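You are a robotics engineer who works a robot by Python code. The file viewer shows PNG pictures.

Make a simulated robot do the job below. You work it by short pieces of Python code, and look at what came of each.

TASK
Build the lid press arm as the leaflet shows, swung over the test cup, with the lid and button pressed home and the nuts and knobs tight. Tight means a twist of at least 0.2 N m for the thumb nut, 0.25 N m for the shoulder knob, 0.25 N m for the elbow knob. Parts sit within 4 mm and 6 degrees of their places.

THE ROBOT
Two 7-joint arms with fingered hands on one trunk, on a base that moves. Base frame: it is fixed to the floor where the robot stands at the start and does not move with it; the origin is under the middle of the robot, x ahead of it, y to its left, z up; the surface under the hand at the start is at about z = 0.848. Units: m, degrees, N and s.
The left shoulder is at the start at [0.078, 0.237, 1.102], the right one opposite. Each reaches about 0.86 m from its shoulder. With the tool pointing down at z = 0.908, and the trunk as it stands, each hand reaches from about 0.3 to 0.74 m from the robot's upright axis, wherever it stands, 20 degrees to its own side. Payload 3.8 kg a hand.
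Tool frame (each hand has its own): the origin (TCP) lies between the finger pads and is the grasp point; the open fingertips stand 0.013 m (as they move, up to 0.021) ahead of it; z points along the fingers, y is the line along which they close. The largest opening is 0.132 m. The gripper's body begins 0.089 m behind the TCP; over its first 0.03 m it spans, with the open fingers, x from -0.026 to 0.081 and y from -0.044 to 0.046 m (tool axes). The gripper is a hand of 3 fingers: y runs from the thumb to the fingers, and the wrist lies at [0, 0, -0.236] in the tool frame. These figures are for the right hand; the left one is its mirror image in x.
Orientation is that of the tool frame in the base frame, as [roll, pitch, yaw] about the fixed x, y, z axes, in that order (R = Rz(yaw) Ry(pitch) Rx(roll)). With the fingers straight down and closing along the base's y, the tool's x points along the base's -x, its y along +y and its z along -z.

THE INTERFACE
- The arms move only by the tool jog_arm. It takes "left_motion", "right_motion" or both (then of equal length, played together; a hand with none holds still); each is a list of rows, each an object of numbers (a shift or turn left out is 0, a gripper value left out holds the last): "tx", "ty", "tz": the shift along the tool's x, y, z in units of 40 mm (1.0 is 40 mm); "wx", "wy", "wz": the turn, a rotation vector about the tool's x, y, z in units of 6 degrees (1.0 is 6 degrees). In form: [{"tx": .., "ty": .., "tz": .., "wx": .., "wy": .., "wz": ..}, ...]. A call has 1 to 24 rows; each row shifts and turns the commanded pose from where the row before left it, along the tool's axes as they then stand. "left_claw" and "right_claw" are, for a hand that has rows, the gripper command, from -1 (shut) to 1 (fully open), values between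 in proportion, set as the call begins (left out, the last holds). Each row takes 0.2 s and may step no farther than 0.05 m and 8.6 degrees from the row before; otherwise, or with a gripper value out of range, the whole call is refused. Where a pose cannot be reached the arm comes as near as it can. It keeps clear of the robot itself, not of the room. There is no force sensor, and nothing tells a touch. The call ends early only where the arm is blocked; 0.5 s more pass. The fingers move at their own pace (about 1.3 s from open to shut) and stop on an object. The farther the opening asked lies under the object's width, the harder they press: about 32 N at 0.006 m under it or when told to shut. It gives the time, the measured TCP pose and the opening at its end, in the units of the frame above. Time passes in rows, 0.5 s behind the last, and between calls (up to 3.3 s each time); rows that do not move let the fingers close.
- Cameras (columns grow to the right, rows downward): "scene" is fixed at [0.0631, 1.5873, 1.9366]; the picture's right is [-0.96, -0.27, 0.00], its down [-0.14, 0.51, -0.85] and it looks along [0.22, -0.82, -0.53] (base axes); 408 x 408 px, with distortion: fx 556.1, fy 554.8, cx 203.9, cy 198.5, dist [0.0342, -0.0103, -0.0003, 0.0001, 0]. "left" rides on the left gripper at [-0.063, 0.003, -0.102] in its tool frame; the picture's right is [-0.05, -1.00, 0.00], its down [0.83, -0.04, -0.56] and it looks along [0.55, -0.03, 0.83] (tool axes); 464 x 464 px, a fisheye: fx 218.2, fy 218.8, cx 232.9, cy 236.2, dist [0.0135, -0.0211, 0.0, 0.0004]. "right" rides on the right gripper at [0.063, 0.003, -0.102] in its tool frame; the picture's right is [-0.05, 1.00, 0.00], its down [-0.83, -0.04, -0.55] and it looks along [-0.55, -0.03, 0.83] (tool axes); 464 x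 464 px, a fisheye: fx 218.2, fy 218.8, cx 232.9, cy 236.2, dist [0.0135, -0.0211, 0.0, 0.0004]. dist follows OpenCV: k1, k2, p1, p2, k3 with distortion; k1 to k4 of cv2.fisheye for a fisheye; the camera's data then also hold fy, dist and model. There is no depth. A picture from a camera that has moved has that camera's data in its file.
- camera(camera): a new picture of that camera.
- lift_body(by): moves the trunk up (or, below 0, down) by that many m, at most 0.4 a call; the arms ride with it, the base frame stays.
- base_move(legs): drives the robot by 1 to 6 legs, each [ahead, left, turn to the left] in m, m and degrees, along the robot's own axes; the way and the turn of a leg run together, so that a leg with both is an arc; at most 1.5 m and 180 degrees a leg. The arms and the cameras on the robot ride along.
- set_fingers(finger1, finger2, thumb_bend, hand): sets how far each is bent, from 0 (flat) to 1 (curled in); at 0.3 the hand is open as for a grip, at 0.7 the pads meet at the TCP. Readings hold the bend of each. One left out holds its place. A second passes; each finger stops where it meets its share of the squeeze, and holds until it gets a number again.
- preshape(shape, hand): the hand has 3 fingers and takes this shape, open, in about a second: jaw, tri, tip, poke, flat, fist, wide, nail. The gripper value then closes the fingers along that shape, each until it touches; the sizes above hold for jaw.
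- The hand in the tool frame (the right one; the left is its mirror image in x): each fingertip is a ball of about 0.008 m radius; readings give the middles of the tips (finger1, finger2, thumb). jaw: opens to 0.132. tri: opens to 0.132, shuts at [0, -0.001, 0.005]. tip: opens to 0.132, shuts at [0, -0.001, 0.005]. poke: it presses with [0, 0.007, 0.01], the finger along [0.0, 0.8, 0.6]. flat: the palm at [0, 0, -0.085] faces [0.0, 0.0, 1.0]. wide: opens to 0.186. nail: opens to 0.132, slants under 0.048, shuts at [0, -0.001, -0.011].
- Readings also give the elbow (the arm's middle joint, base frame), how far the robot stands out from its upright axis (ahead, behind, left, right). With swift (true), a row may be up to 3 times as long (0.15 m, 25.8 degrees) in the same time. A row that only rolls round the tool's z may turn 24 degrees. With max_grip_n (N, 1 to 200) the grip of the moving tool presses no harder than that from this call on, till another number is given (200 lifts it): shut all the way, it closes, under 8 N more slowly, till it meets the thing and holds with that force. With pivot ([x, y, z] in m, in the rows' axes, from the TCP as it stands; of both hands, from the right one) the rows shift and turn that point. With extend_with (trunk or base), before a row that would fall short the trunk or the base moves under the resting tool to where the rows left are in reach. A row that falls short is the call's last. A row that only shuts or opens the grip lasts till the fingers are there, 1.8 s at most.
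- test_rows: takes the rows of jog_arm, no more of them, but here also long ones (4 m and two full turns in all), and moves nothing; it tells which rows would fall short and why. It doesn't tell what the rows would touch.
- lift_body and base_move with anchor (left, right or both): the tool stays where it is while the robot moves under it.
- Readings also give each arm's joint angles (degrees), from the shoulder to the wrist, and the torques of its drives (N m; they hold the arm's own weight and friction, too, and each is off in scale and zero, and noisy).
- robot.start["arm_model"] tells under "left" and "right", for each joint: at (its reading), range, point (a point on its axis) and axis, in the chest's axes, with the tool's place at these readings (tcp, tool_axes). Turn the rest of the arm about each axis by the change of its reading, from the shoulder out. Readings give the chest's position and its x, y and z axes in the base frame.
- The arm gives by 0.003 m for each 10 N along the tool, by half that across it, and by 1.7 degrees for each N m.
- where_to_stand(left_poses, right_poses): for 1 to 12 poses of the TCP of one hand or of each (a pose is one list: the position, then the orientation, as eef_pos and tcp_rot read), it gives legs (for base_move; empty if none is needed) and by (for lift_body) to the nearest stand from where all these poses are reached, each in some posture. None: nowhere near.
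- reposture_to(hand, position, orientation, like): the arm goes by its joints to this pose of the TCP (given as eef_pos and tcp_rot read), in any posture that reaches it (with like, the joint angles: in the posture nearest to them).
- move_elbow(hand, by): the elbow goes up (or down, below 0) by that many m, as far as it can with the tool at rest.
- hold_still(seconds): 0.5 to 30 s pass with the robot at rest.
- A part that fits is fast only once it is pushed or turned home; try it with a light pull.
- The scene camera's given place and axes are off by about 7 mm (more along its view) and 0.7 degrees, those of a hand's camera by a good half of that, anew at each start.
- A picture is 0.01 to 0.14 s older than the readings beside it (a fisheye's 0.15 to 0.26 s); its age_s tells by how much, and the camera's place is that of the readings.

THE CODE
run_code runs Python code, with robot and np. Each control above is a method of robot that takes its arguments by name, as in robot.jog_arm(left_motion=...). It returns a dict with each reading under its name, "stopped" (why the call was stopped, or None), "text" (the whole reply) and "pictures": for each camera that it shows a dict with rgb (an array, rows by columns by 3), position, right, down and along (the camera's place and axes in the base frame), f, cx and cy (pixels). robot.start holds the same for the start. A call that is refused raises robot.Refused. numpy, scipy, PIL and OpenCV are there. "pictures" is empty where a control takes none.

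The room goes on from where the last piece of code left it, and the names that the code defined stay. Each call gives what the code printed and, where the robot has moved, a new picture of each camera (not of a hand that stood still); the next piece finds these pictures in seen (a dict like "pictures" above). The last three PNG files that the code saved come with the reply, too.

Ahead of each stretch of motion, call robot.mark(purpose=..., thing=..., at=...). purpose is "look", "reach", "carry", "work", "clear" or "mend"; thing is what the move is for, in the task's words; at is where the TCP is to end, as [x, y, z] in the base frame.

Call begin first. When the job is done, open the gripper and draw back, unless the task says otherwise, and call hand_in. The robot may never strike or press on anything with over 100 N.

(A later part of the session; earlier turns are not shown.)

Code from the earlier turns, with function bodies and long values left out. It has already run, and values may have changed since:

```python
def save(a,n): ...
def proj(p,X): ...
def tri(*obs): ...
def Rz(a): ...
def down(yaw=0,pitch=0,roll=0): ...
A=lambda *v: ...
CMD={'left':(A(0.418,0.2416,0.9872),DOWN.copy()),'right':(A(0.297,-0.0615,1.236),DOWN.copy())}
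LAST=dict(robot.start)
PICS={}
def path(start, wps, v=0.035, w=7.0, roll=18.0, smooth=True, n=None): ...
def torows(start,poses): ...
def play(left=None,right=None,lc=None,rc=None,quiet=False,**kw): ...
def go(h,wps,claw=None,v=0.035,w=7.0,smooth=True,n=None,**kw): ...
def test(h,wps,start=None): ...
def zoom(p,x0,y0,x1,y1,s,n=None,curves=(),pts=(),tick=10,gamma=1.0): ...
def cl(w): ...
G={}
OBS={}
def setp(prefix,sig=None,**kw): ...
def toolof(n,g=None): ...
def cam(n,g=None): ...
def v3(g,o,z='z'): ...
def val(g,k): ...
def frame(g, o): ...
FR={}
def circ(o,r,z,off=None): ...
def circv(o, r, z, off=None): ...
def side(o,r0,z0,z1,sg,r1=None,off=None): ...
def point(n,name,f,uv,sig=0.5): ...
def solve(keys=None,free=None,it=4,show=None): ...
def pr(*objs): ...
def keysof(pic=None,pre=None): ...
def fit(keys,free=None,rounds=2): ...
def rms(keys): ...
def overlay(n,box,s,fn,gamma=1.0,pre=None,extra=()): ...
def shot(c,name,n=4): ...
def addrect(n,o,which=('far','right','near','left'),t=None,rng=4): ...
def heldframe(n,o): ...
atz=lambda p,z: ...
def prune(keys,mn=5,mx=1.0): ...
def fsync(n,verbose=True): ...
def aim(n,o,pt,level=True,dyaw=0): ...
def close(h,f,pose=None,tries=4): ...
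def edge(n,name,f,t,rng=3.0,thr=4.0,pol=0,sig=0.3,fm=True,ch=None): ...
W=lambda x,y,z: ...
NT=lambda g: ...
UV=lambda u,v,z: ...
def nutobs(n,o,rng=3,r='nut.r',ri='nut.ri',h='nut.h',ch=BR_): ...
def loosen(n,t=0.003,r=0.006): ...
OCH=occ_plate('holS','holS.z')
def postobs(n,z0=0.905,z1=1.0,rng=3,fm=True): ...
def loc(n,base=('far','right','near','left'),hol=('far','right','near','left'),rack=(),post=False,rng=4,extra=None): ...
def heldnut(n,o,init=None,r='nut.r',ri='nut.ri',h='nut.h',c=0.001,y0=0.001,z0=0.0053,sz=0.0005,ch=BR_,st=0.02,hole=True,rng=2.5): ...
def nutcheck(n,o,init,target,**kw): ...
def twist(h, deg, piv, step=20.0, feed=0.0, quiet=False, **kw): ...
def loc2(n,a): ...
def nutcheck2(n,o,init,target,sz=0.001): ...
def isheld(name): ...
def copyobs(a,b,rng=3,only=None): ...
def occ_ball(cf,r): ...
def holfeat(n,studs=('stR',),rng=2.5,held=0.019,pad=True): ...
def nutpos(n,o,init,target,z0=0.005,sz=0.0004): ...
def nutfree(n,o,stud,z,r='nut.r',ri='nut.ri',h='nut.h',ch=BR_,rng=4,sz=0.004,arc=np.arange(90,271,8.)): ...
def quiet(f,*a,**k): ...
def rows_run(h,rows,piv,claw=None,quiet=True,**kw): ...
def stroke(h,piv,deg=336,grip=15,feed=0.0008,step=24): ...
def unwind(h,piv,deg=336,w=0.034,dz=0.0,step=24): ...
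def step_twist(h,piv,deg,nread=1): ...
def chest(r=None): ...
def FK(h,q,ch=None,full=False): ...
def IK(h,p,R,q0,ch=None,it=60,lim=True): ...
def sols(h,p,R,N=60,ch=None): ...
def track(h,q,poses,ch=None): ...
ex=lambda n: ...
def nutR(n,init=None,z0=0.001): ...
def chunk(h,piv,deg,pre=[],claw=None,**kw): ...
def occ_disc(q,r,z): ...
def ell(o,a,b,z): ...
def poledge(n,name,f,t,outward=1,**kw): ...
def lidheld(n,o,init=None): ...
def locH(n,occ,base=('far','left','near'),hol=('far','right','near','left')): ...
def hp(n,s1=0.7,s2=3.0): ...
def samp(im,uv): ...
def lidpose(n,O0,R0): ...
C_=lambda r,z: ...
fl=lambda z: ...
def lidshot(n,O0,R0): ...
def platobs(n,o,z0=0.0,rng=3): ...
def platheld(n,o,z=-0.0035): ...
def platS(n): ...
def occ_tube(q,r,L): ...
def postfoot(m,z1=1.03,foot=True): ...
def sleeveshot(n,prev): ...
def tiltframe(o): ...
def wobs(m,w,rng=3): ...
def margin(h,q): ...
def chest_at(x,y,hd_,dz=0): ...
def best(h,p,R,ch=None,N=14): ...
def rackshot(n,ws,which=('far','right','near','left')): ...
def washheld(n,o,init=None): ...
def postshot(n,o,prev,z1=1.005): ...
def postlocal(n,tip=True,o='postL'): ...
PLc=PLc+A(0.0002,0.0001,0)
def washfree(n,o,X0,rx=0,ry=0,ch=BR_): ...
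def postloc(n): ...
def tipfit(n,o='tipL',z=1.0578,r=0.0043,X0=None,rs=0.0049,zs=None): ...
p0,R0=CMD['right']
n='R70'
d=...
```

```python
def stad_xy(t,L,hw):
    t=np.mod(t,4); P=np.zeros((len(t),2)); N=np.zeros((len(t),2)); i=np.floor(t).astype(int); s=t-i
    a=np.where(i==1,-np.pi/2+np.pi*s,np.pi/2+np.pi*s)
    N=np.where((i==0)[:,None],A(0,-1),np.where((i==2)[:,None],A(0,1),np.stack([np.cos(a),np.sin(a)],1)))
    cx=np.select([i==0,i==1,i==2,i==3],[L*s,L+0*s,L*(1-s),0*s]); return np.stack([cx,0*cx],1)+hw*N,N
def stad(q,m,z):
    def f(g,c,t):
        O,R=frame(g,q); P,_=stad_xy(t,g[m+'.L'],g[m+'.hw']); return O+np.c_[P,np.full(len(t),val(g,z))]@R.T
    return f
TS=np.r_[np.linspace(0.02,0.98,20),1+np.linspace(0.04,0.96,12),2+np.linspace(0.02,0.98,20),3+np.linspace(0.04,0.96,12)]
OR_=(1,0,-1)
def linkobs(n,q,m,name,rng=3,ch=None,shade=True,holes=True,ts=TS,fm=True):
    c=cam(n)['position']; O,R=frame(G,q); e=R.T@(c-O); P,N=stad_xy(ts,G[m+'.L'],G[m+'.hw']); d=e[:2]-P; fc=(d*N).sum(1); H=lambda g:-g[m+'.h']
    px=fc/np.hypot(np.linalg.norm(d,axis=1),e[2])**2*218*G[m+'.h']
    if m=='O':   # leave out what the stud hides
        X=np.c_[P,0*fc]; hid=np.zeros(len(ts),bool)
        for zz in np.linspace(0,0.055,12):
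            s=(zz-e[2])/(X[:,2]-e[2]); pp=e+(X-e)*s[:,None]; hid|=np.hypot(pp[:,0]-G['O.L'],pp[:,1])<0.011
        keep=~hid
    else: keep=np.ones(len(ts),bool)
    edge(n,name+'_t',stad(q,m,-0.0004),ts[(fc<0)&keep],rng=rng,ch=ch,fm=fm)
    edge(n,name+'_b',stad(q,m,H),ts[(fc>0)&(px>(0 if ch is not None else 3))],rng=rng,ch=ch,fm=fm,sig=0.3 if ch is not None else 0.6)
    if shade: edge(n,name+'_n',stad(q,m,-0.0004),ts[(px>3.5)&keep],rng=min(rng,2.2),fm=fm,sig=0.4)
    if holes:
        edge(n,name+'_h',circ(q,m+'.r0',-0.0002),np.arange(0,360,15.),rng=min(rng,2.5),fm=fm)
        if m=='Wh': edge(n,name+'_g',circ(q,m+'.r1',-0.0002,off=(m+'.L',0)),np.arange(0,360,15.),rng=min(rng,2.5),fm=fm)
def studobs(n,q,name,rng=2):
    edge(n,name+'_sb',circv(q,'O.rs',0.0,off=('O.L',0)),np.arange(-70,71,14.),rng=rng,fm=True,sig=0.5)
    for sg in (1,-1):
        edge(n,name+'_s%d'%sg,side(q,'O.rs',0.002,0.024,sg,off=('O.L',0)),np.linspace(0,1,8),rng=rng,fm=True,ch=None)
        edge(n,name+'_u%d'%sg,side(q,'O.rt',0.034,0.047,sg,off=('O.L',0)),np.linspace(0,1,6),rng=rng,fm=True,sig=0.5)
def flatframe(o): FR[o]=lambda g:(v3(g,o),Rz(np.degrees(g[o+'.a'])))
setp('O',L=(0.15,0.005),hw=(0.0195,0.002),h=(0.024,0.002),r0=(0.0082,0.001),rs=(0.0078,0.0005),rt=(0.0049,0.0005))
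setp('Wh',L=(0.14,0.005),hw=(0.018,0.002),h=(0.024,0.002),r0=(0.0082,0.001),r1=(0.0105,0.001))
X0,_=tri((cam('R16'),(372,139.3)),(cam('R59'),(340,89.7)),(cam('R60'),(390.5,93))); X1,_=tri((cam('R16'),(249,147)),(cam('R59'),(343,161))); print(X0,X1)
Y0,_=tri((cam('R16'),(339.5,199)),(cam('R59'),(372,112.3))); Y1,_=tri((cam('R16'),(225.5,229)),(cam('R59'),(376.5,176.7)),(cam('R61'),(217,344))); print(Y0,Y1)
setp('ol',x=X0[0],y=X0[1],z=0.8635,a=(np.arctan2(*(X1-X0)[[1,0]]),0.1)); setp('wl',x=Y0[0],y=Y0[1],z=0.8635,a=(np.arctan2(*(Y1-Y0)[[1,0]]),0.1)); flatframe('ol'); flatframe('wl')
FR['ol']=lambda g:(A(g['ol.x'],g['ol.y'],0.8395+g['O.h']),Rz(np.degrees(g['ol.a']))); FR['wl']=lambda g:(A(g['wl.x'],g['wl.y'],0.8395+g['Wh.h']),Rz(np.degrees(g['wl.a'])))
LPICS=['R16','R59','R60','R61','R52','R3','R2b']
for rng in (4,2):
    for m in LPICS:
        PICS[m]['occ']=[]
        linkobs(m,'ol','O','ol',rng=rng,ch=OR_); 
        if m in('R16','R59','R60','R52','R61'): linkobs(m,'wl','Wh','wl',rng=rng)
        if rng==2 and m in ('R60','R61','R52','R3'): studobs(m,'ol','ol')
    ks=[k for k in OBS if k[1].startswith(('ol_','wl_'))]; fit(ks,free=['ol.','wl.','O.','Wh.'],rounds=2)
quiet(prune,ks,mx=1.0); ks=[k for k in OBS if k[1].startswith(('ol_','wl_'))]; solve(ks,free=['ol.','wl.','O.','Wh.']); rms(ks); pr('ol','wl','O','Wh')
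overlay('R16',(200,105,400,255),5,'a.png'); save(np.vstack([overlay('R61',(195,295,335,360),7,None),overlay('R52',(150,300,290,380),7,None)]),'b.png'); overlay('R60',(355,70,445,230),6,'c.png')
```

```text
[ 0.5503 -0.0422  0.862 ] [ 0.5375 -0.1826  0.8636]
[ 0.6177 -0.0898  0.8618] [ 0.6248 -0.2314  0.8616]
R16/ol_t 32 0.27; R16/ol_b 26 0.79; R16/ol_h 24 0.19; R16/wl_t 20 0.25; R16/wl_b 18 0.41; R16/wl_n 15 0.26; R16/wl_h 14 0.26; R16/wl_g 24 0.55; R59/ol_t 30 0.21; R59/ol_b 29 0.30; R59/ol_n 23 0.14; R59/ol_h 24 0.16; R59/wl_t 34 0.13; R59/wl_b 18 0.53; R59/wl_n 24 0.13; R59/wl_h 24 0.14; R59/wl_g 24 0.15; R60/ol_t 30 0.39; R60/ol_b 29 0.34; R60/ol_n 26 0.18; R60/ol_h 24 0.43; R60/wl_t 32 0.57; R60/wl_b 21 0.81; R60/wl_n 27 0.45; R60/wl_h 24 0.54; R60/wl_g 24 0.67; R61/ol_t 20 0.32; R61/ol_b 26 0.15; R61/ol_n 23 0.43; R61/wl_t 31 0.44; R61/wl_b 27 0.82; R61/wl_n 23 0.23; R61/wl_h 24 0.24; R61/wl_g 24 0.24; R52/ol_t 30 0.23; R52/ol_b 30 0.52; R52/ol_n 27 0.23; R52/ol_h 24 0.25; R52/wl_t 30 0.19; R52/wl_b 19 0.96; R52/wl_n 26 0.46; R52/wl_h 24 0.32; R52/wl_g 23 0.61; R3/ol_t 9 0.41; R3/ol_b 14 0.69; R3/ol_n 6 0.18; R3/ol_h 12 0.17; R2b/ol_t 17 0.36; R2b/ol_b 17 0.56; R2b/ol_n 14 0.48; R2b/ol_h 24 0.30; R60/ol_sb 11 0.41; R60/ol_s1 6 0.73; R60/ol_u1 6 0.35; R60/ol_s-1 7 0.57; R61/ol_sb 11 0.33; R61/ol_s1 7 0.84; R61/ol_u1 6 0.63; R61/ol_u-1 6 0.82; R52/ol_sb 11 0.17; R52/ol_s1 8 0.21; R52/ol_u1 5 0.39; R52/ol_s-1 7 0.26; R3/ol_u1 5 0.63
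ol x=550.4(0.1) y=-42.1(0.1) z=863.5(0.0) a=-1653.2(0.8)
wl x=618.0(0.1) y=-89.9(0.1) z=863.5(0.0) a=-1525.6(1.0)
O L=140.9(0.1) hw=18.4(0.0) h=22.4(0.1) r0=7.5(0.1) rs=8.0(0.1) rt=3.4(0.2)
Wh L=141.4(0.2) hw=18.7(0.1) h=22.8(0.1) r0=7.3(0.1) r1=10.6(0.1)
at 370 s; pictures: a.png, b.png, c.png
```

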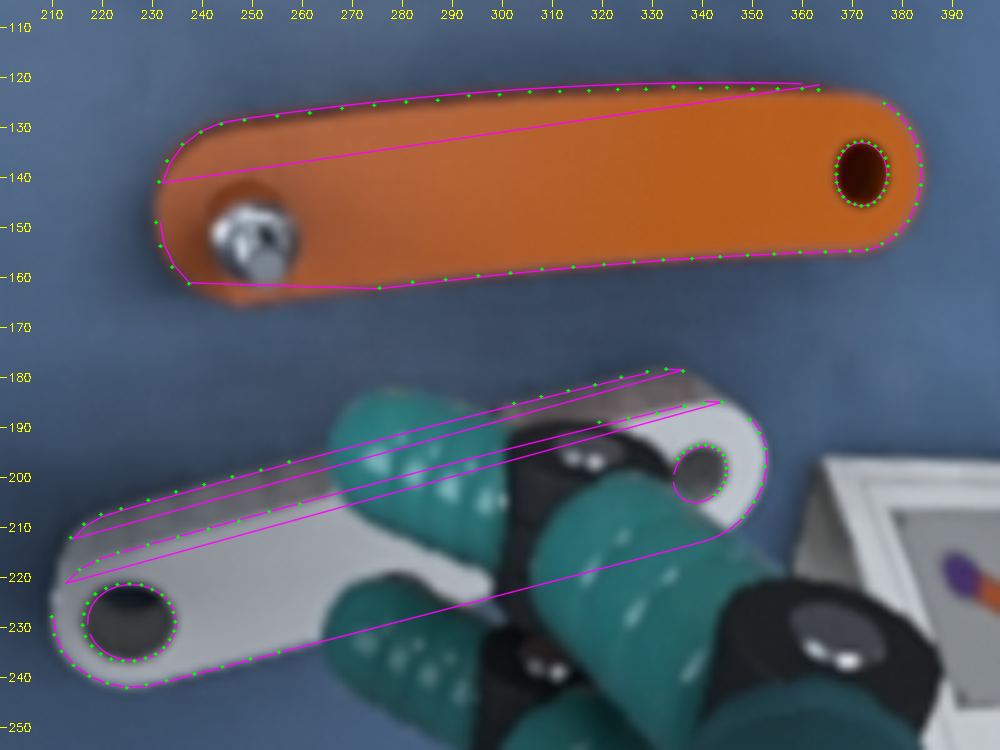

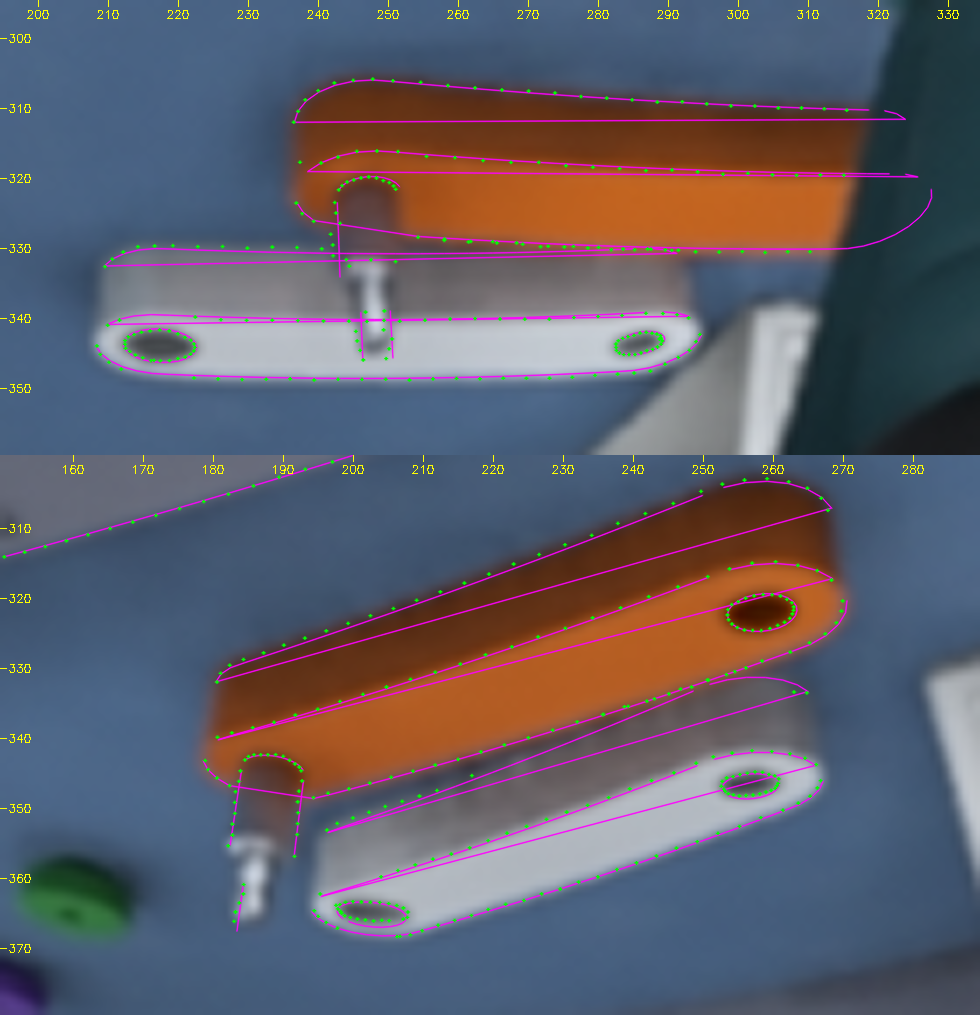

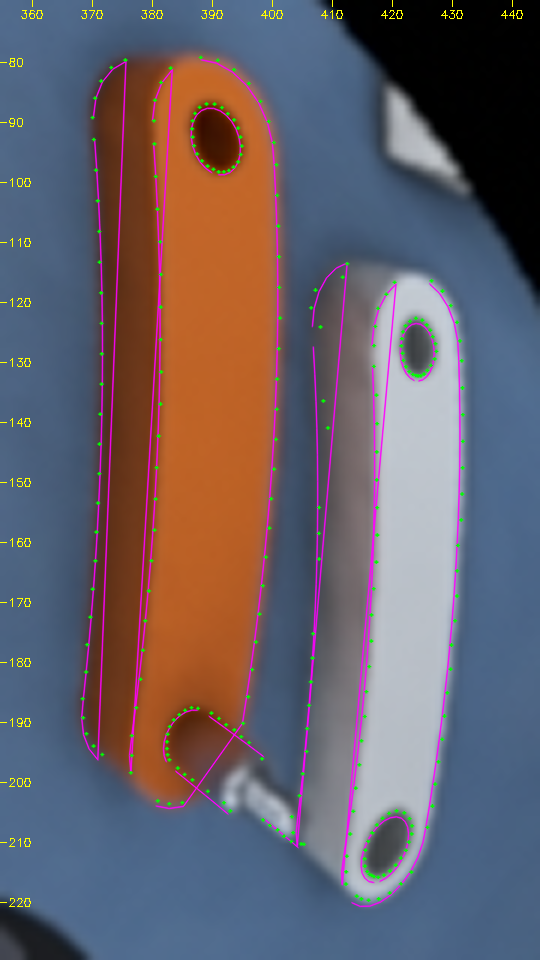

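```python
fsync('R70'); O,M=frame(G,'ol'); ya=np.degrees(G['ol.a']); Rg=down(ya); pg=atz(O+M@A(0.080,0,0),0.857)
p0,R0=CMD['right']
wps=[(p0+A(0,0,0.06),R0,0.025),(A(0.38,-0.10,1.085),down(-68)),(A(0.52,-0.12,0.96),down(-90)),(atz(pg,0.892),Rg,0.025)]
r=test('right',wps+[(pg,Rg)])
if 'short' not in r['text']:
    robot.mark(purpose='reach',thing='orange link',at=[float(x) for x in pg])
    r=go('right',wps,v=0.04)
    n='R71'; shot('right',n); loosen(n); PICS[n]['occ']=[]
    linkobs(n,'ol','O','ol',rng=5,ch=OR_); linkobs(n,'wl','Wh','wl',rng=5); addrect(n,'base',('far',),rng=5)
    ks=keysof(n); fit(ks,free=['p'+n+'.'],rounds=3)
    for k in ks: OBS[k]['rng']=2
    ks=[k for k in OBS if k[1].startswith(('ol_','wl_'))]+keysof(n,'base'); fit(ks,free=['ol.','wl.','O.','Wh.','p'+n+'.'],rounds=2); rms(keysof(n)); pr('p'+n,'ol','wl','O','Wh')
    p,T_=toolof(n); O,M=frame(G,'ol'); print('hole in tool',(T_.T@(O-p)*1e3).round(1),'axis',(T_.T@M[:,0]).round(4))
    overlay(n,(120,40,400,340),3.2,'a.png')
```

```text
sync R70 true-cmd [-1.03 -0.07  0.  ] [-0.09  0.5   0.22]
every row is in reach
right fingertips at the last pose, as now bent (base frame): [[0.576, -0.113, 0.85], [0.573, -0.137, 0.85], [0.507, -0.12, 0.852]]
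right t=372.8 pos [ 0.542  -0.1222  0.8906] err mm [-1.8 -0.4 -1.4] rot err [-0.3  0.4  0.1] w 0.0507 q [111.7, 45.6, -78.6, 69.8, 95.8, -88.6, 48.2] tau [16.87, 5.48, 6.43, -0.63, -0.04, 0.01, -0.01]
R71/ol_t 58 0.20; R71/ol_h 24 0.33; R71/wl_t 17 0.21; R71/wl_b 12 0.42; R71/wl_n 13 0.46; R71/wl_h 24 0.23; R71/wl_g 8 0.18; R71/base_far 15 0.14
pR71 tx=2.6(0.1) ty=-0.6(0.1) tz=-0.5(0.1) rx=-0.9(1.0) ry=0.2(1.1) rz=-1.6(0.7)
ol x=550.4(0.1) y=-42.2(0.1) z=863.5(0.0) a=-1653.8(0.7)
wl x=618.2(0.1) y=-89.9(0.1) z=863.5(0.0) a=-1526.9(0.8)
O L=140.8(0.1) hw=18.4(0.0) h=22.4(0.1) r0=8.0(0.0) rs=8.0(0.1) rt=3.5(0.2)
Wh L=141.5(0.1) hw=18.5(0.0) h=22.7(0.1) r0=7.9(0.1) r1=10.7(0.1)
hole in tool [81.9 -0.1 27.3] axis [-0.9999 -0.003   0.0096]
at 373 s; pictures: scene, right, a.png
```

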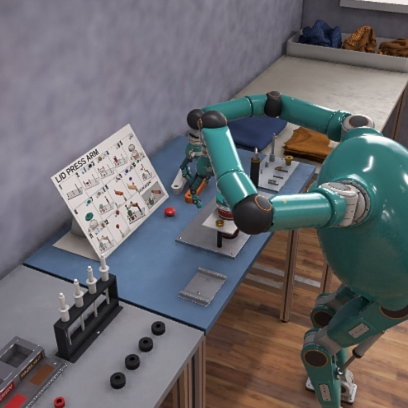

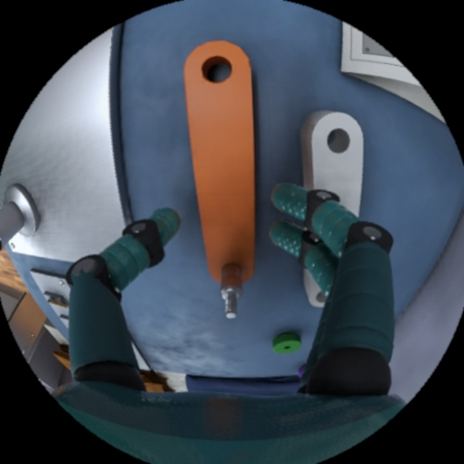

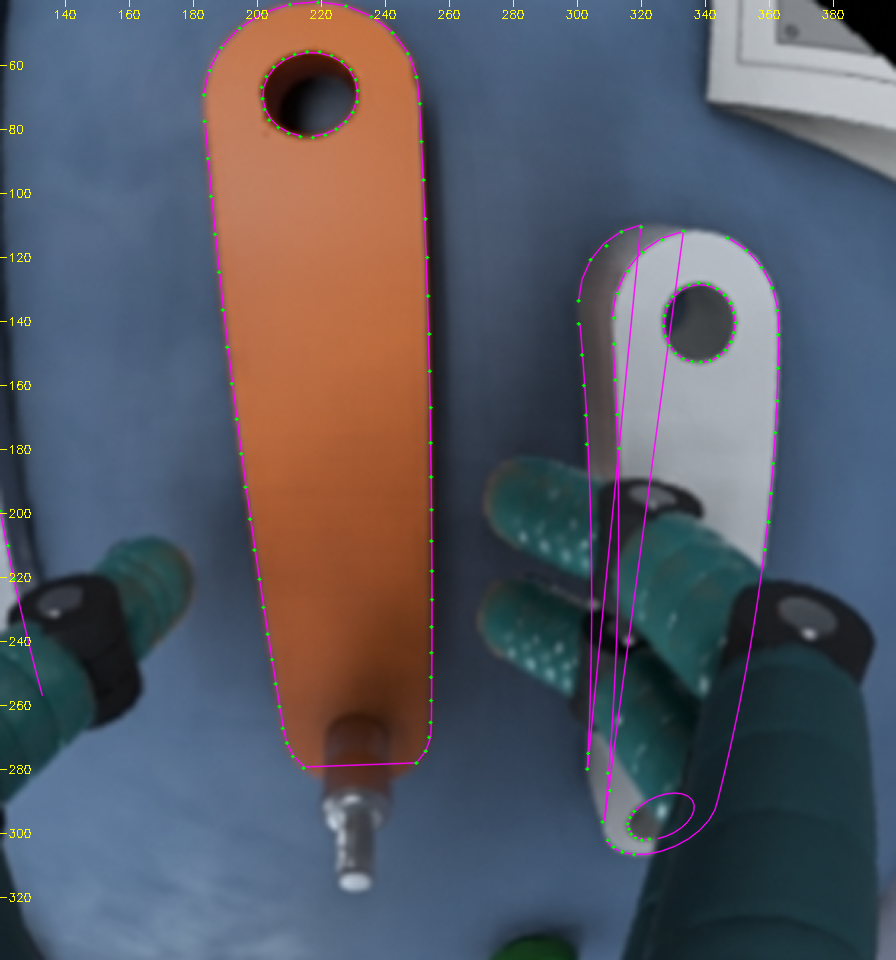

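```python
fsync('R71'); p0,R0=CMD['right']
r=go('right',[(atz(p0,0.857),R0)],v=0.011,smooth=False,claw=cl(0.047))
r=close('right',30)
CUPC=A(0.3634,0.1344,0)
def elbow(P,C,L1,L2):
    d=(C-P)[:2]; D=np.linalg.norm(d); a=np.arctan2(d[1],d[0])-np.arccos((L1**2+D**2-L2**2)/(2*L1*D)); return np.degrees(a),atz(P,0)+L1*A(np.cos(a),np.sin(a),0)
aO,ELB=elbow(PLc,CUPC,G['O.L'],G['Wh.L']); print(aO,ELB)
Rh=down(aO); ph=atz(PLc+0.082*Rz(aO)@A(1,0,0),1.085)
p0,R0=CMD['right']
wps=[(p0+A(0,0,0.04),R0,0.02),(A(0.51,-0.11,0.99),down(-55)),(A(0.45,-0.07,1.09),down(-5)),(atz(ph,1.098)+A(0.008,0.002,0),down(38)),(ph,Rh,0.012)]
PR=path(CMD['right'],wps,v=0.04,w=8.0); r=robot.test_rows(right_motion=torows(CMD['right'],PR)); print(len(PR),r['text'])
if 'short' not in r['text']:
    robot.mark(purpose='carry',thing='orange link',at=[float(ph[0]),float(ph[1]),1.031])
    r=play(right=PR); shot('right','R72'); zoom(PICS['R72'],0,0,464,464,2,'r.png',tick=20)
```

```text
sync R71 true-cmd [ 0.35 -1.69 -1.95] [-0.51  0.48  0.14]
right t=374.4 pos [ 0.542  -0.1223  0.8579] err mm [-2.2  1.2  0.9] rot err [-0.3  0.4  0.1] w 0.0469 q [110.5, 45.2, -81.2, 70.1, 95.5, -84.9, 48.4] tau [16.69, 5.23, 6.22, -0.65, 0.05, -0.03, -0.06]
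right t=376.5 pos [ 0.542  -0.1222  0.8574] err mm [-2.2  1.3  0.4] rot err [-0.3  0.4  0.1] w 0.0327 q [110.5, 45.2, -81.2, 70.2, 95.5, -84.9, 48.4] tau [17.85, 5.52, 6.61, -0.78, 0.03, -0.1, -0.03]
tips [[0.0123, 0.0235, 0.0048], [-0.0124, 0.0247, 0.0059], [0.0002, -0.023, 0.0031]]
46.60850788592977 [0.4258 0.0074 0.    ]
21 every row is in reach
right fingertips at the last pose, as now bent (base frame): [[0.358, -0.025, 1.081], [0.374, -0.008, 1.081], [0.4, -0.049, 1.083]]
right t=381.2 pos [ 0.3842 -0.0326  1.0853] err mm [-1.2  2.7  0.3] rot err [-0.2  0.1 -0.2] w 0.0324 q [133.1, 50.9, -70.4, 95.7, 115.3, -102.3, -62.8] tau [13.67, 3.94, 6.16, -2.17, 0.14, -0.15, 0.01]
at 382 s; pictures: scene, right, r.png
```

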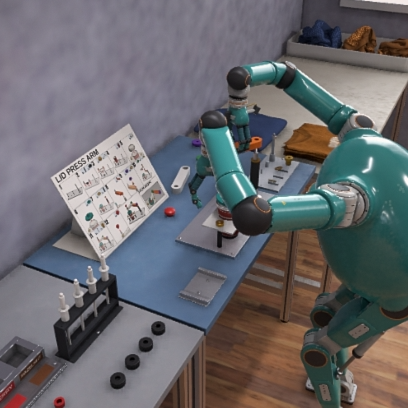

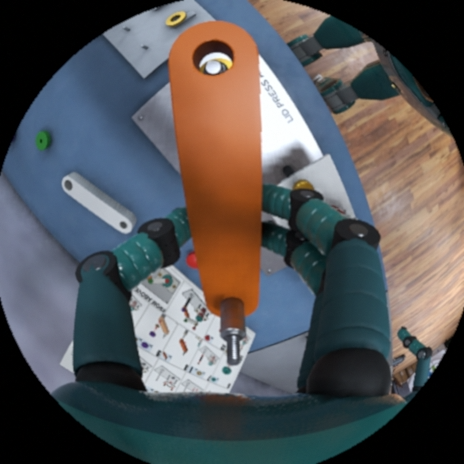

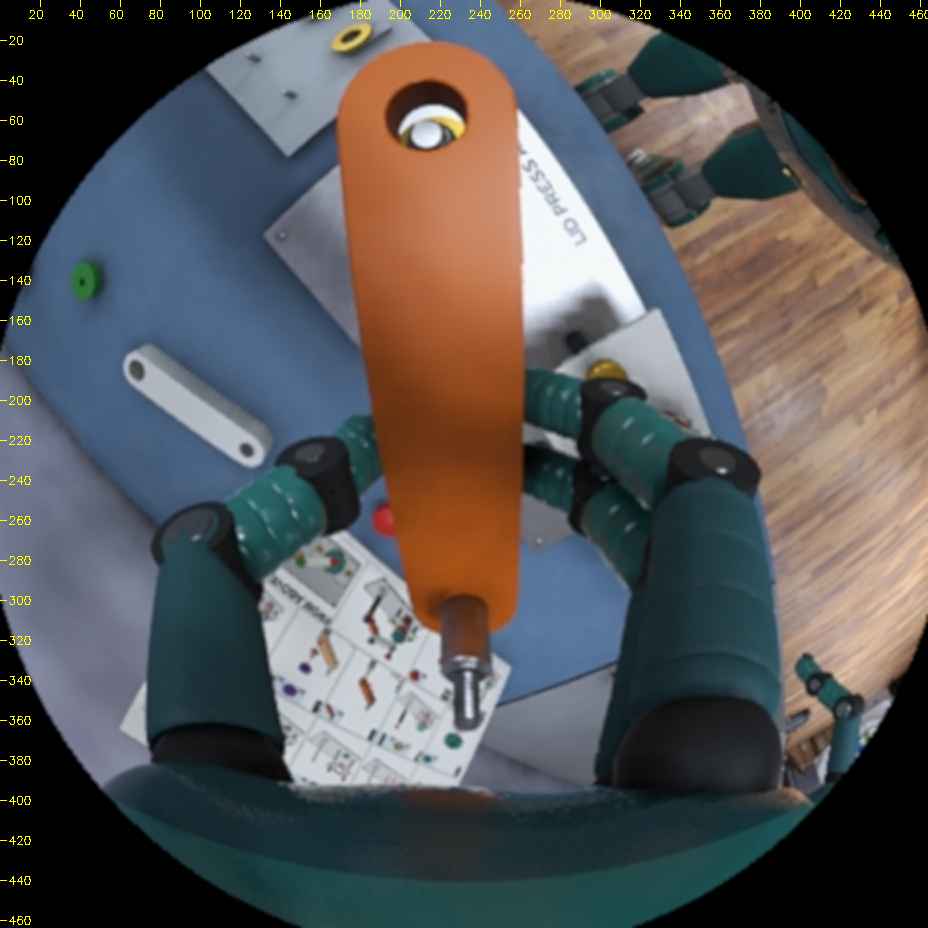

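```python
def occ_link(q,m,mg=0.002):
    def oc(c,X):
        O,R=frame(G,q); a=R.T@(c-O); b=(X-O)@R; hid=np.zeros(len(X),bool)
        for zz in (0,-G[m+'.h']/2,-G[m+'.h']):
            s=(zz-a[2])/(b[:,2]-a[2]); p=a+(b-a)*s[:,None]; dx=p[:,0]-np.clip(p[:,0],0,G[m+'.L']); hid|=(s>0)&(s<1)&(np.hypot(dx,p[:,1])<G[m+'.hw']+mg)
        return hid
    return oc
def linkheld(n,o,m,init,rz=0.0,ch=OR_,rng=5,holes=True):
    for k in keysof(n,o+'_'): del OBS[k]
    if isinstance(init,str): setp(o,x=(G[init+'.x'],0.004),y=(G[init+'.y'],0.004),z=(G[init+'.z'],0.004),rx=(G[init+'.rx'],0.08),ry=(G[init+'.ry'],0.08),rz=(G[init+'.rz'],0.05))
    else: setp(o,x=(init[0],0.004),y=(init[1],0.004),z=(init[2],0.004),rx=(0,0.08),ry=(0,0.08),rz=(rz,0.05))
    q=heldframe(n,o)
    for r_ in (rng,2):
        linkobs(n,q,m,o,rng=r_,ch=ch,shade=False,holes=holes); fit(keysof(n,o+'_'),free=[o+'.'],rounds=2)
    rms(keysof(n,o+'_')); pr(o); return q
n='R72'; q=linkheld(n,'hol_' and 'hO','O',(0.0819,0.001,-0.005))
def roomloc(n,occ,extra=True,base=('far','right','near','left'),hol=('right','near','far')):
    loosen(n); PICS[n]['occ']=occ+[OCH]
    addrect(n,'base',base,t=np.linspace(0.01,0.99,60),rng=3.5); PICS[n]['occ']=occ; addrect(n,'holS',hol,rng=3.5,t=np.linspace(0.01,0.99,50)); addrect(n,'rack',('far','left'),rng=3.5)
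    if extra: linkobs(n,'wl','Wh','wl',rng=3.5)
    ks=lambda:[k for k in keysof(n) if k[1].startswith(('base','holS','rack','wl_'))]
    fit(ks(),free=['p'+n+'.'],rounds=2)
    for k in ks(): OBS[k]['rng']=1.6
    fit(ks(),free=['p'+n+'.'],rounds=1); prune(ks(),mx=0.9); solve(ks(),free=['p'+n+'.']); rms(ks()); pr('p'+n)
roomloc(n,[occ_link(q,'O')])
setp('tipL',x=(PLc[0],0.003),y=(PLc[1],0.003),z=(1.058,0.0001),r=(0.0043,0.0005)); PICS[n]['occ']=[]
edge(n,'tipL_t',circ('tipL','tipL.r','tipL.z'),np.arange(0,360,12.),rng=3,fm=False); fit(keysof(n,'tipL'),free=['tipL.'],rounds=3); rms(keysof(n,'tipL')); pr('tipL')
O,M=frame(G,q); B_=O-M[:,2]*G['O.h']; print('hole bottom',B_.round(4),((B_-v3(G,'tipL'))*1e3).round(1),'tilt',np.degrees(M[:2,2]).round(2),'dir %.2f'%np.degrees(np.arctan2(M[1,0],M[0,0])))
overlay(n,(50,0,370,380),2.6,'a.png'); overlay(n,(180,25,250,95),12,'b.png')
```

```text
R72/hO_t 52 0.40; R72/hO_h 24 0.80
hO x=81.6(0.1) y=0.3(0.1) z=-5.9(0.3) rx=-32.6(16.7) ry=3.8(3.0) rz=5.7(1.0)
pruned ('R72', 'base_left') 2
pruned ('R72', 'holS_far') 0
R72/base_far 17 0.42; R72/base_right 21 0.12; R72/base_near 26 0.18; R72/holS_right 33 0.51; R72/holS_near 32 0.46; R72/rack_far 17 0.08; R72/rack_left 11 0.39; R72/wl_t 34 0.16; R72/wl_b 27 0.40; R72/wl_n 26 0.31; R72/wl_h 24 0.44; R72/wl_g 24 0.21
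pR72 tx=-0.2(0.2) ty=0.3(0.3) tz=0.4(0.2) rx=-3.4(1.2) ry=2.7(0.8) rz=-4.6(0.4)
R72/tipL_t 30 0.62
tipL x=327.9(0.1) y=-93.8(0.1) z=1058.0(0.1) r=4.4(0.1)
hole bottom [ 0.3274 -0.0897  1.071 ] [-0.6  4.1 13. ] tilt [ 1.56 -0.77] dir 45.86
at 382 s; pictures: a.png, b.png
```

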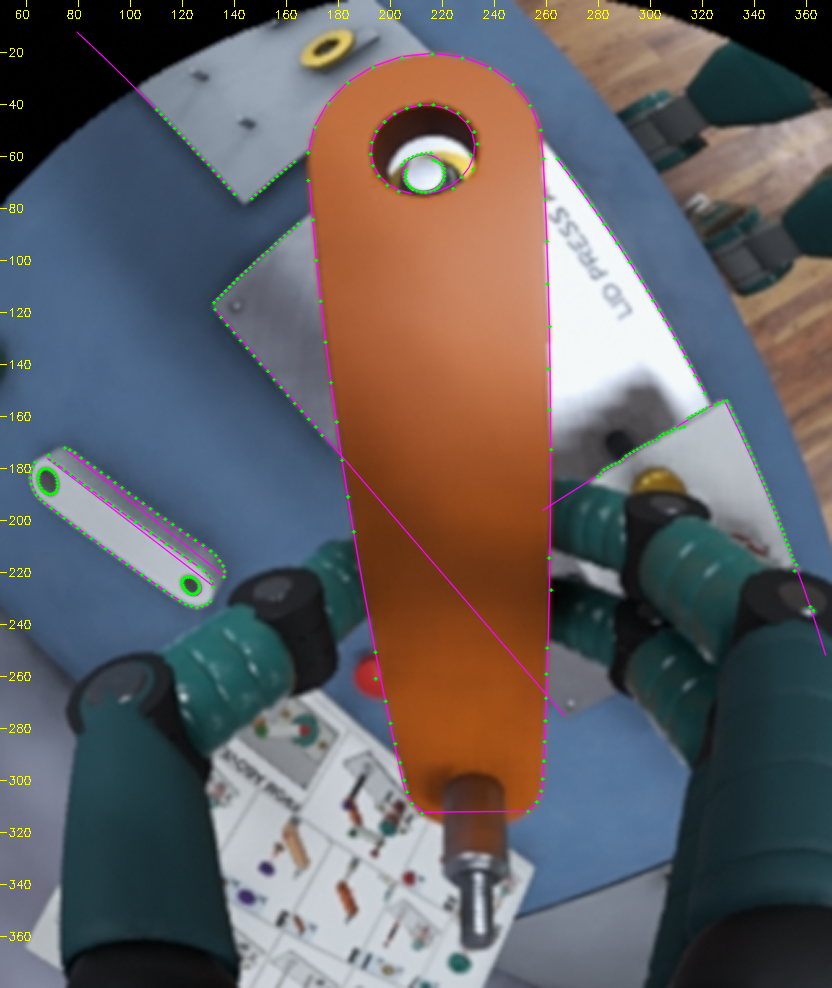

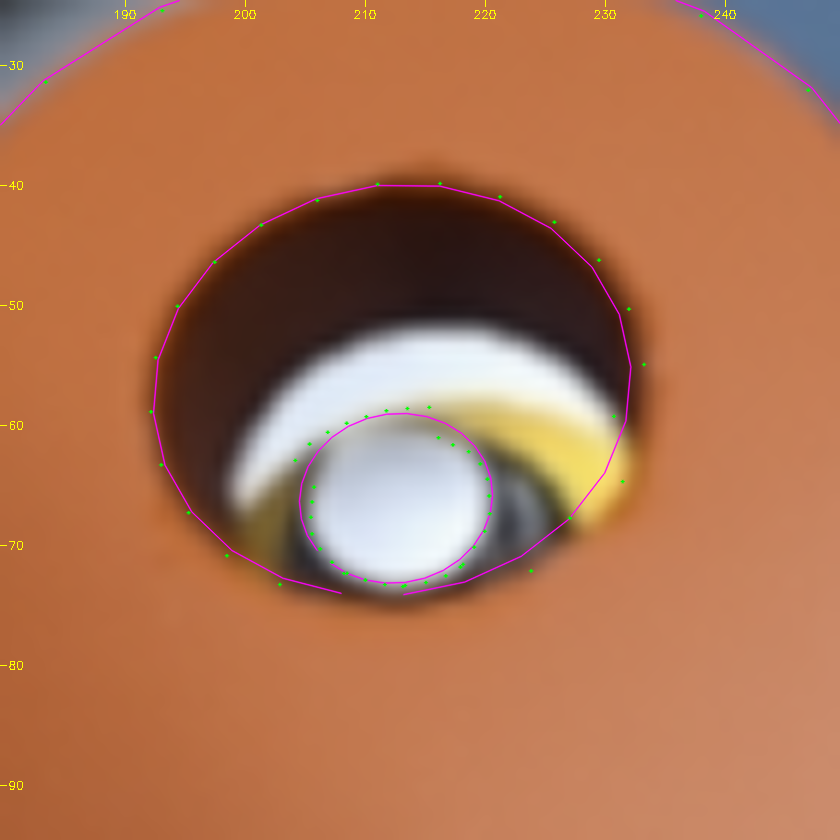

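```python
def linkextra(n,o,q,m='O',hole=True):
    oc=PICS[n].get('occ',[]); PICS[n]['occ']=[]
    if hole: edge(n,o+'_hb',circv(q,m+'.r0',lambda g:-g[m+'.h']),np.arange(110,251,10.),rng=2.5,fm=False,thr=12)
    if m=='O':
        edge(n,o+'_sb',circv(q,'O.rs',0.0,off=('O.L',0)),np.arange(-70,71,10.),rng=2.5,fm=False,sig=0.5)
        for sg in (1,-1):
            edge(n,o+'_s%d'%sg,side(q,'O.rs',0.010,0.025,sg,off=('O.L',0)),np.linspace(0,1,8),rng=2.5,fm=False)
            edge(n,o+'_u%d'%sg,side(q,'O.rt',0.036,0.048,sg,off=('O.L',0)),np.linspace(0,1,8),rng=2.5,fm=False,sig=0.4)
    PICS[n]['occ']=oc
setp('O',rt=(0.0047,0.0004),r0=(0.0082,0.0003)); linkextra(n,'hO',q)
fit(keysof(n,'hO_'),free=['hO.','O.rt','O.r0','O.rs'],rounds=3); rms(keysof(n,'hO_')); pr('hO','O')
edge(n,'tipL_t',circ('tipL','tipL.r','tipL.z'),np.arange(0,360,12.),rng=1.6,fm=False,ch=(0,0,1)); G['tipL.r']=0.004; fit(keysof(n,'tipL'),free=['tipL.'],rounds=3); pr('tipL')
O,M=frame(G,q); B_=O-M[:,2]*G['O.h']; print('hole bottom',B_.round(4),((B_-v3(G,'tipL'))*1e3).round(1),'tilt',np.degrees(M[:2,2]).round(2),'dir %.2f'%np.degrees(np.arctan2(M[1,0],M[0,0])))
save(np.hstack([overlay(n,(180,25,250,95),8,None),overlay(n,(200,295,270,365),8,None)]),'b.png')
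```

```text
R72/hO_t 51 0.43; R72/hO_h 23 0.75; R72/hO_hb 15 0.23; R72/hO_sb 15 0.27; R72/hO_s1 8 0.31; R72/hO_u1 3 1.69; R72/hO_s-1 8 0.39; R72/hO_u-1 8 0.90
hO x=81.6(0.1) y=0.4(0.0) z=-5.5(0.3) rx=1.6(2.3) ry=-5.1(2.7) rz=3.4(0.7)
O L=140.8(0.1) hw=18.4(0.0) h=22.4(0.1) r0=8.3(0.0) rs=7.8(0.1) rt=4.5(0.1)
tipL x=328.1(0.1) y=-93.3(0.1) z=1058.0(0.1) r=4.2(0.1)
hole bottom [ 0.328  -0.09    1.0705] [-0.1  3.4 12.5] tilt [-0.21  0.22] dir 46.00
at 382 s; pictures: b.png
```

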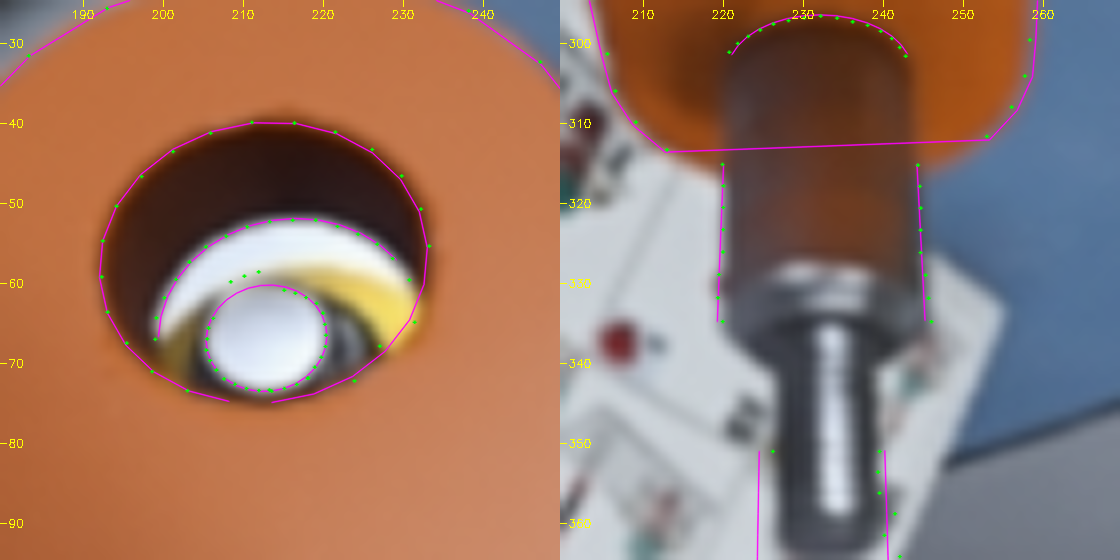

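```python
fsync(n); f=aim(n,'hO',(0,0,-G['O.h']),level=True,dyaw=0.6); T0=v3(G,'tipL',0.0)
r=go('right',[f(atz(T0,1.062))+(0.004,),f(atz(T0,1.0445))+(0.006,)],smooth=False)
def linkshot(n,o,prev,tipz=1.058):
    shot('right',n); q=linkheld(n,o,'O',prev,rng=3); linkextra(n,o,q,hole=False)
    for k in [k for k in keysof(n,o+'_') if '_u' in k[1]]: del OBS[k]
    fit(keysof(n,o+'_'),free=[o+'.'],rounds=2); pr(o); quiet(roomloc,n,[occ_link(q,'O')])
    setp('tipL',x=(T0[0],0.003),y=(T0[1],0.003),z=(tipz,0.0001),r=(0.0042,0.0003)); PICS[n]['occ']=[]
    edge(n,'tipL_t',circ('tipL','tipL.r','tipL.z'),np.arange(0,360,12.),rng=3,fm=False,ch=(0,0,1)); fit(keysof(n,'tipL'),free=['tipL.'],rounds=3); pr('tipL')
    O,M=frame(G,q); B_=O-M[:,2]*G['O.h']; print('hole bottom',B_.round(4),((B_-v3(G,'tipL'))*1e3).round(1),'tilt',np.degrees(M[:2,2]).round(2),'dir %.2f'%np.degrees(np.arctan2(M[1,0],M[0,0])),'true-cmd',((toolof(n)[0]-CMD['right'][0])*1e3).round(1))
    overlay(n,(180,20,250,90),10,'b.png'); return O,M
O,M=linkshot('R73','hO73','hO')
```

```text
sync R72 true-cmd [-0.75  3.97  2.  ] [-0.36  0.05 -0.42]
right t=383.1 pos [ 0.3833 -0.0364  1.0584] err mm [-0.9 -2.2 -2.6] rot err [-0.2  0.  -0. ] w 0.0319 q [130.1, 51.8, -70.7, 99.1, 113.5, -99.9, -62.6] tau [14.31, 4.87, 6.66, -2.0, 0.02, -0.05, -0.02]
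R73/hO73_t 53 0.28; R73/hO73_h 24 0.13
hO73 x=81.6(0.1) y=0.0(0.0) z=-5.3(0.2) rx=1.7(16.4) ry=1.8(2.7) rz=5.4(1.0)
hO73 x=81.6(0.1) y=0.0(0.0) z=-5.3(0.2) rx=13.0(4.4) ry=-3.7(2.3) rz=5.2(0.7)
tipL x=327.7(0.1) y=-94.2(0.1) z=1058.0(0.1) r=4.3(0.0)
hole bottom [ 0.3285 -0.0955  1.0435] [  0.8  -1.3 -14.5] tilt [-0.6   0.36] dir 46.76 true-cmd [-0.4 -1.5 -0.5]
at 384 s; pictures: scene, right, b.png
```

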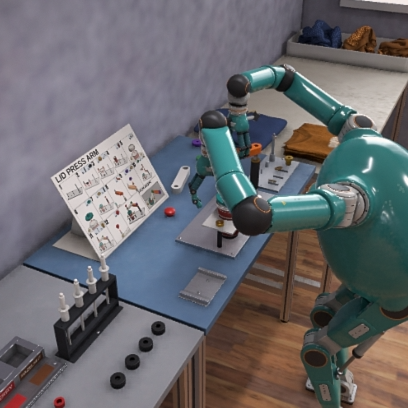

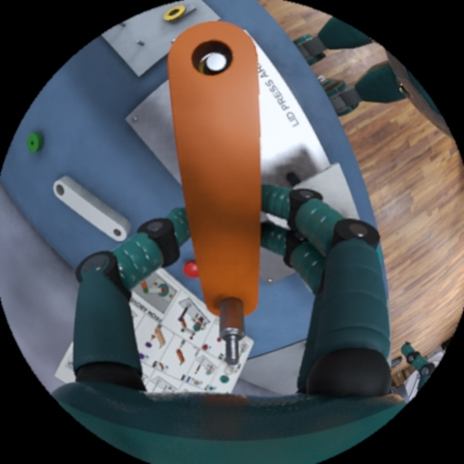

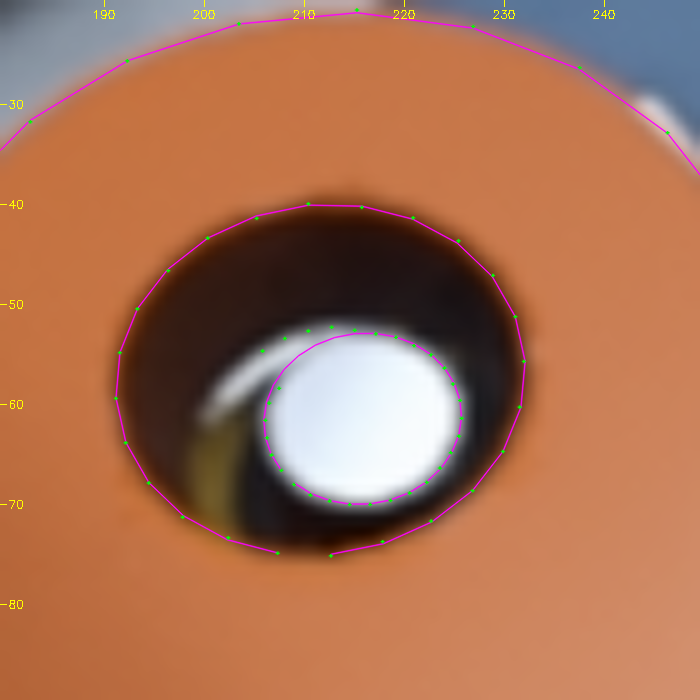

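```python
p0,R0=CMD['right']; d=A(-0.0008,0.0013,0); t0=np.array(LAST['right_joint torques'])
r=go('right',[(p0+d+A(0,0,-0.002),R0,0.002),(p0+d+A(0,0,-0.012),R0,0.0035)],smooth=False)
dt=np.array(LAST['right_joint torques'])-t0; print(dt.round(2))
if dt[0]>-2.5 and abs(dt[5])<0.7 and abs(dt[4])<0.7:
    p0,R0=CMD['right']; r=go('right',[(p0+A(0,0,-0.0185),R0)],v=0.005,smooth=False)
O,M=linkshot('R74','hO74','hO73'); print(LAST['right_joint torques'])
```

```text
right t=385.1 pos [ 0.3825 -0.0357  1.0485] err mm [-0.9 -2.8 -0.5] rot err [-0.4  0.3  0.1] w 0.0319 q [129.1, 51.4, -71.0, 100.0, 112.7, -99.1, -62.1] tau [12.73, 3.71, 5.48, -1.02, 0.29, -0.42, 0.03]
[-1.51 -0.75 -1.14  1.27  0.21 -0.32  0.08]
right t=386.3 pos [ 0.3818 -0.0346  1.0331] err mm [-1.6 -1.7  2.6] rot err [-0.6  0.4 -0. ] w 0.0325 q [128.0, 51.6, -72.5, 101.6, 111.8, -97.1, -61.7] tau [10.83, 3.24, 4.49, -0.98, -0.23, 0.59, -0.01]
R74/hO74_t 10 1.25; R74/hO74_h 8 0.65; R74/hO74_b 16 0.26
hO74 x=82.7(0.1) y=1.4(0.1) z=-6.9(0.3) rx=-165.7(4.7) ry=1.8(2.7) rz=42.0(0.9)
hO74 x=83.2(0.1) y=1.5(0.1) z=-6.0(0.3) rx=-167.3(2.3) ry=-10.4(2.6) rz=42.8(0.7)
tipL x=327.4(0.0) y=-94.1(0.1) z=1058.0(0.1) r=4.1(0.0)
hole bottom [ 0.3206 -0.0921  1.0177] [ -6.8   2.  -40.3] tilt [ 6.95 -6.47] dir 44.74 true-cmd [-2.6 -1.8  2.4]
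[11.17, 3.0, 4.43, -1.33, -0.24, 0.63, 0.0]
at 387 s; pictures: scene, right, b.png
```

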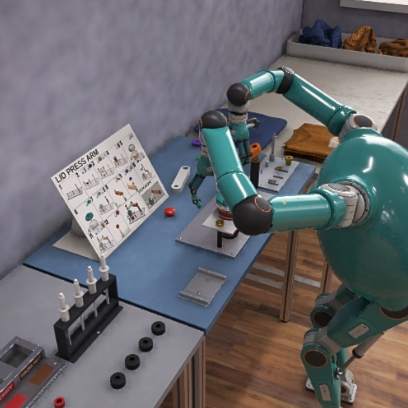

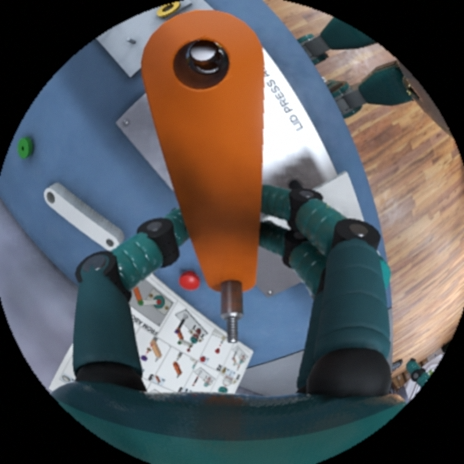

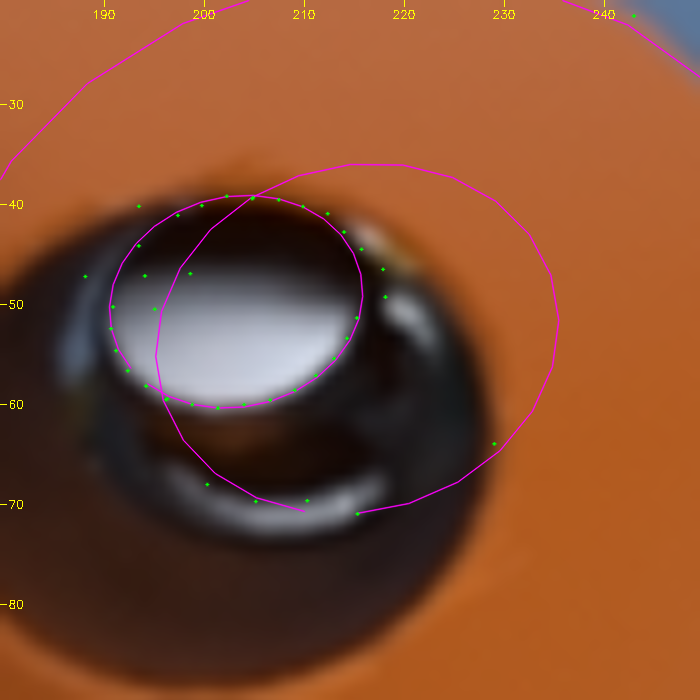

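```python
n='R74'
for k in keysof(n,'hO74_'): del OBS[k]
setp('hO74',x=(0.075,0.01),y=(-0.001,0.005),z=(-0.028,0.01),rx=(0,0.1),ry=(0.29,0.2),rz=(0,0.05)); q=heldframe(n,'hO74')
LF=lambda x,y,z:(lambda g:(lambda O,M:O+M@A(x,y,z))(*frame(g,q)))
point(n,'hO74_p0',LF(0,0,0),(201.3,64),1.0); point(n,'hO74_p1',LF(-0.0184,0,0),(200,10),1.0); point(n,'hO74_p2',LF(0.1408-0.0078,0,0),(231,279.5),1.0); point(n,'hO74_p3',LF(0,0.0184,0),(262,62),2.0); point(n,'hO74_p4',LF(0,-0.0184,0),(141.5,68),2.0)
print(proj(cam(n),np.array([LF(0,0.0184,0)(G),LF(0,0,0)(G)])))
solve(keysof(n,'hO74_'),free=['hO74.'],it=8); pr('hO74'); rms(keysof(n,'hO74_'))
for k in keysof(n,'hO74_'): del OBS[k]
for r_ in (4,2):
    linkobs(n,q,'O','hO74',rng=r_,ch=OR_,shade=False); fit(keysof(n,'hO74_'),free=['hO74.'],rounds=2)
linkextra(n,'hO74',q,hole=False)
for k in [k for k in keysof(n,'hO74_') if '_u' in k[1]]: del OBS[k]
fit(keysof(n,'hO74_'),free=['hO74.'],rounds=2); rms(keysof(n,'hO74_')); pr('hO74'); roomloc(n,[occ_link(q,'O')])
O,M=frame(G,q); B_=O-M[:,2]*G['O.h']; print('hole top',O.round(4),'bottom',B_.round(4),((B_-A(0.3277,-0.0942,0))*1e3).round(1),'tilt',np.degrees(M[:2,2]).round(2),'dir %.2f'%np.degrees(np.arctan2(M[1,0],M[0,0])),'tcp',toolof(n)[0].round(4))
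overlay(n,(100,0,330,360),2.8,'a.png',pre='hO74')
```

```text
[[263.1147  57.9706]
 [203.0648  60.8407]]
hO74 x=73.7(0.5) y=-1.0(0.3) z=-30.3(1.2) rx=32.6(72.7) ry=314.7(11.4) rz=-4.4(12.2)
R74/hO74_p0 2 1.01; R74/hO74_p1 2 2.17; R74/hO74_p2 2 0.72; R74/hO74_p3 2 1.98; R74/hO74_p4 2 4.71
R74/hO74_t 51 0.28; R74/hO74_h 23 0.42; R74/hO74_sb 15 0.22; R74/hO74_s1 8 0.13; R74/hO74_s-1 8 0.17
hO74 x=73.1(0.0) y=-1.5(0.0) z=-31.8(0.1) rx=-2.3(4.2) ry=330.1(1.4) rz=-4.6(0.5)
pruned ('R74', 'rack_left') 2
pruned ('R74', 'holS_far') 0
R74/base_far 18 0.40; R74/base_right 14 0.09; R74/base_near 28 0.37; R74/base_left 6 0.32; R74/holS_right 19 0.30; R74/holS_near 21 0.61; R74/rack_far 12 0.08; R74/wl_t 29 0.12; R74/wl_b 25 0.60; R74/wl_n 24 0.17; R74/wl_h 21 0.42; R74/wl_g 24 0.21
pR74 tx=0.3(0.1) ty=-0.2(0.2) tz=-0.6(0.1) rx=-1.0(0.9) ry=-2.6(0.7) rz=-3.2(0.4)
hole top [ 0.3325 -0.089   1.0654] bottom [ 0.3274 -0.0945  1.0443] [  -0.3   -0.3 1044.3] tilt [13.04 13.95] dir 47.48 tcp [ 0.3809 -0.0346  1.0329]
at 387 s; pictures: a.png
```

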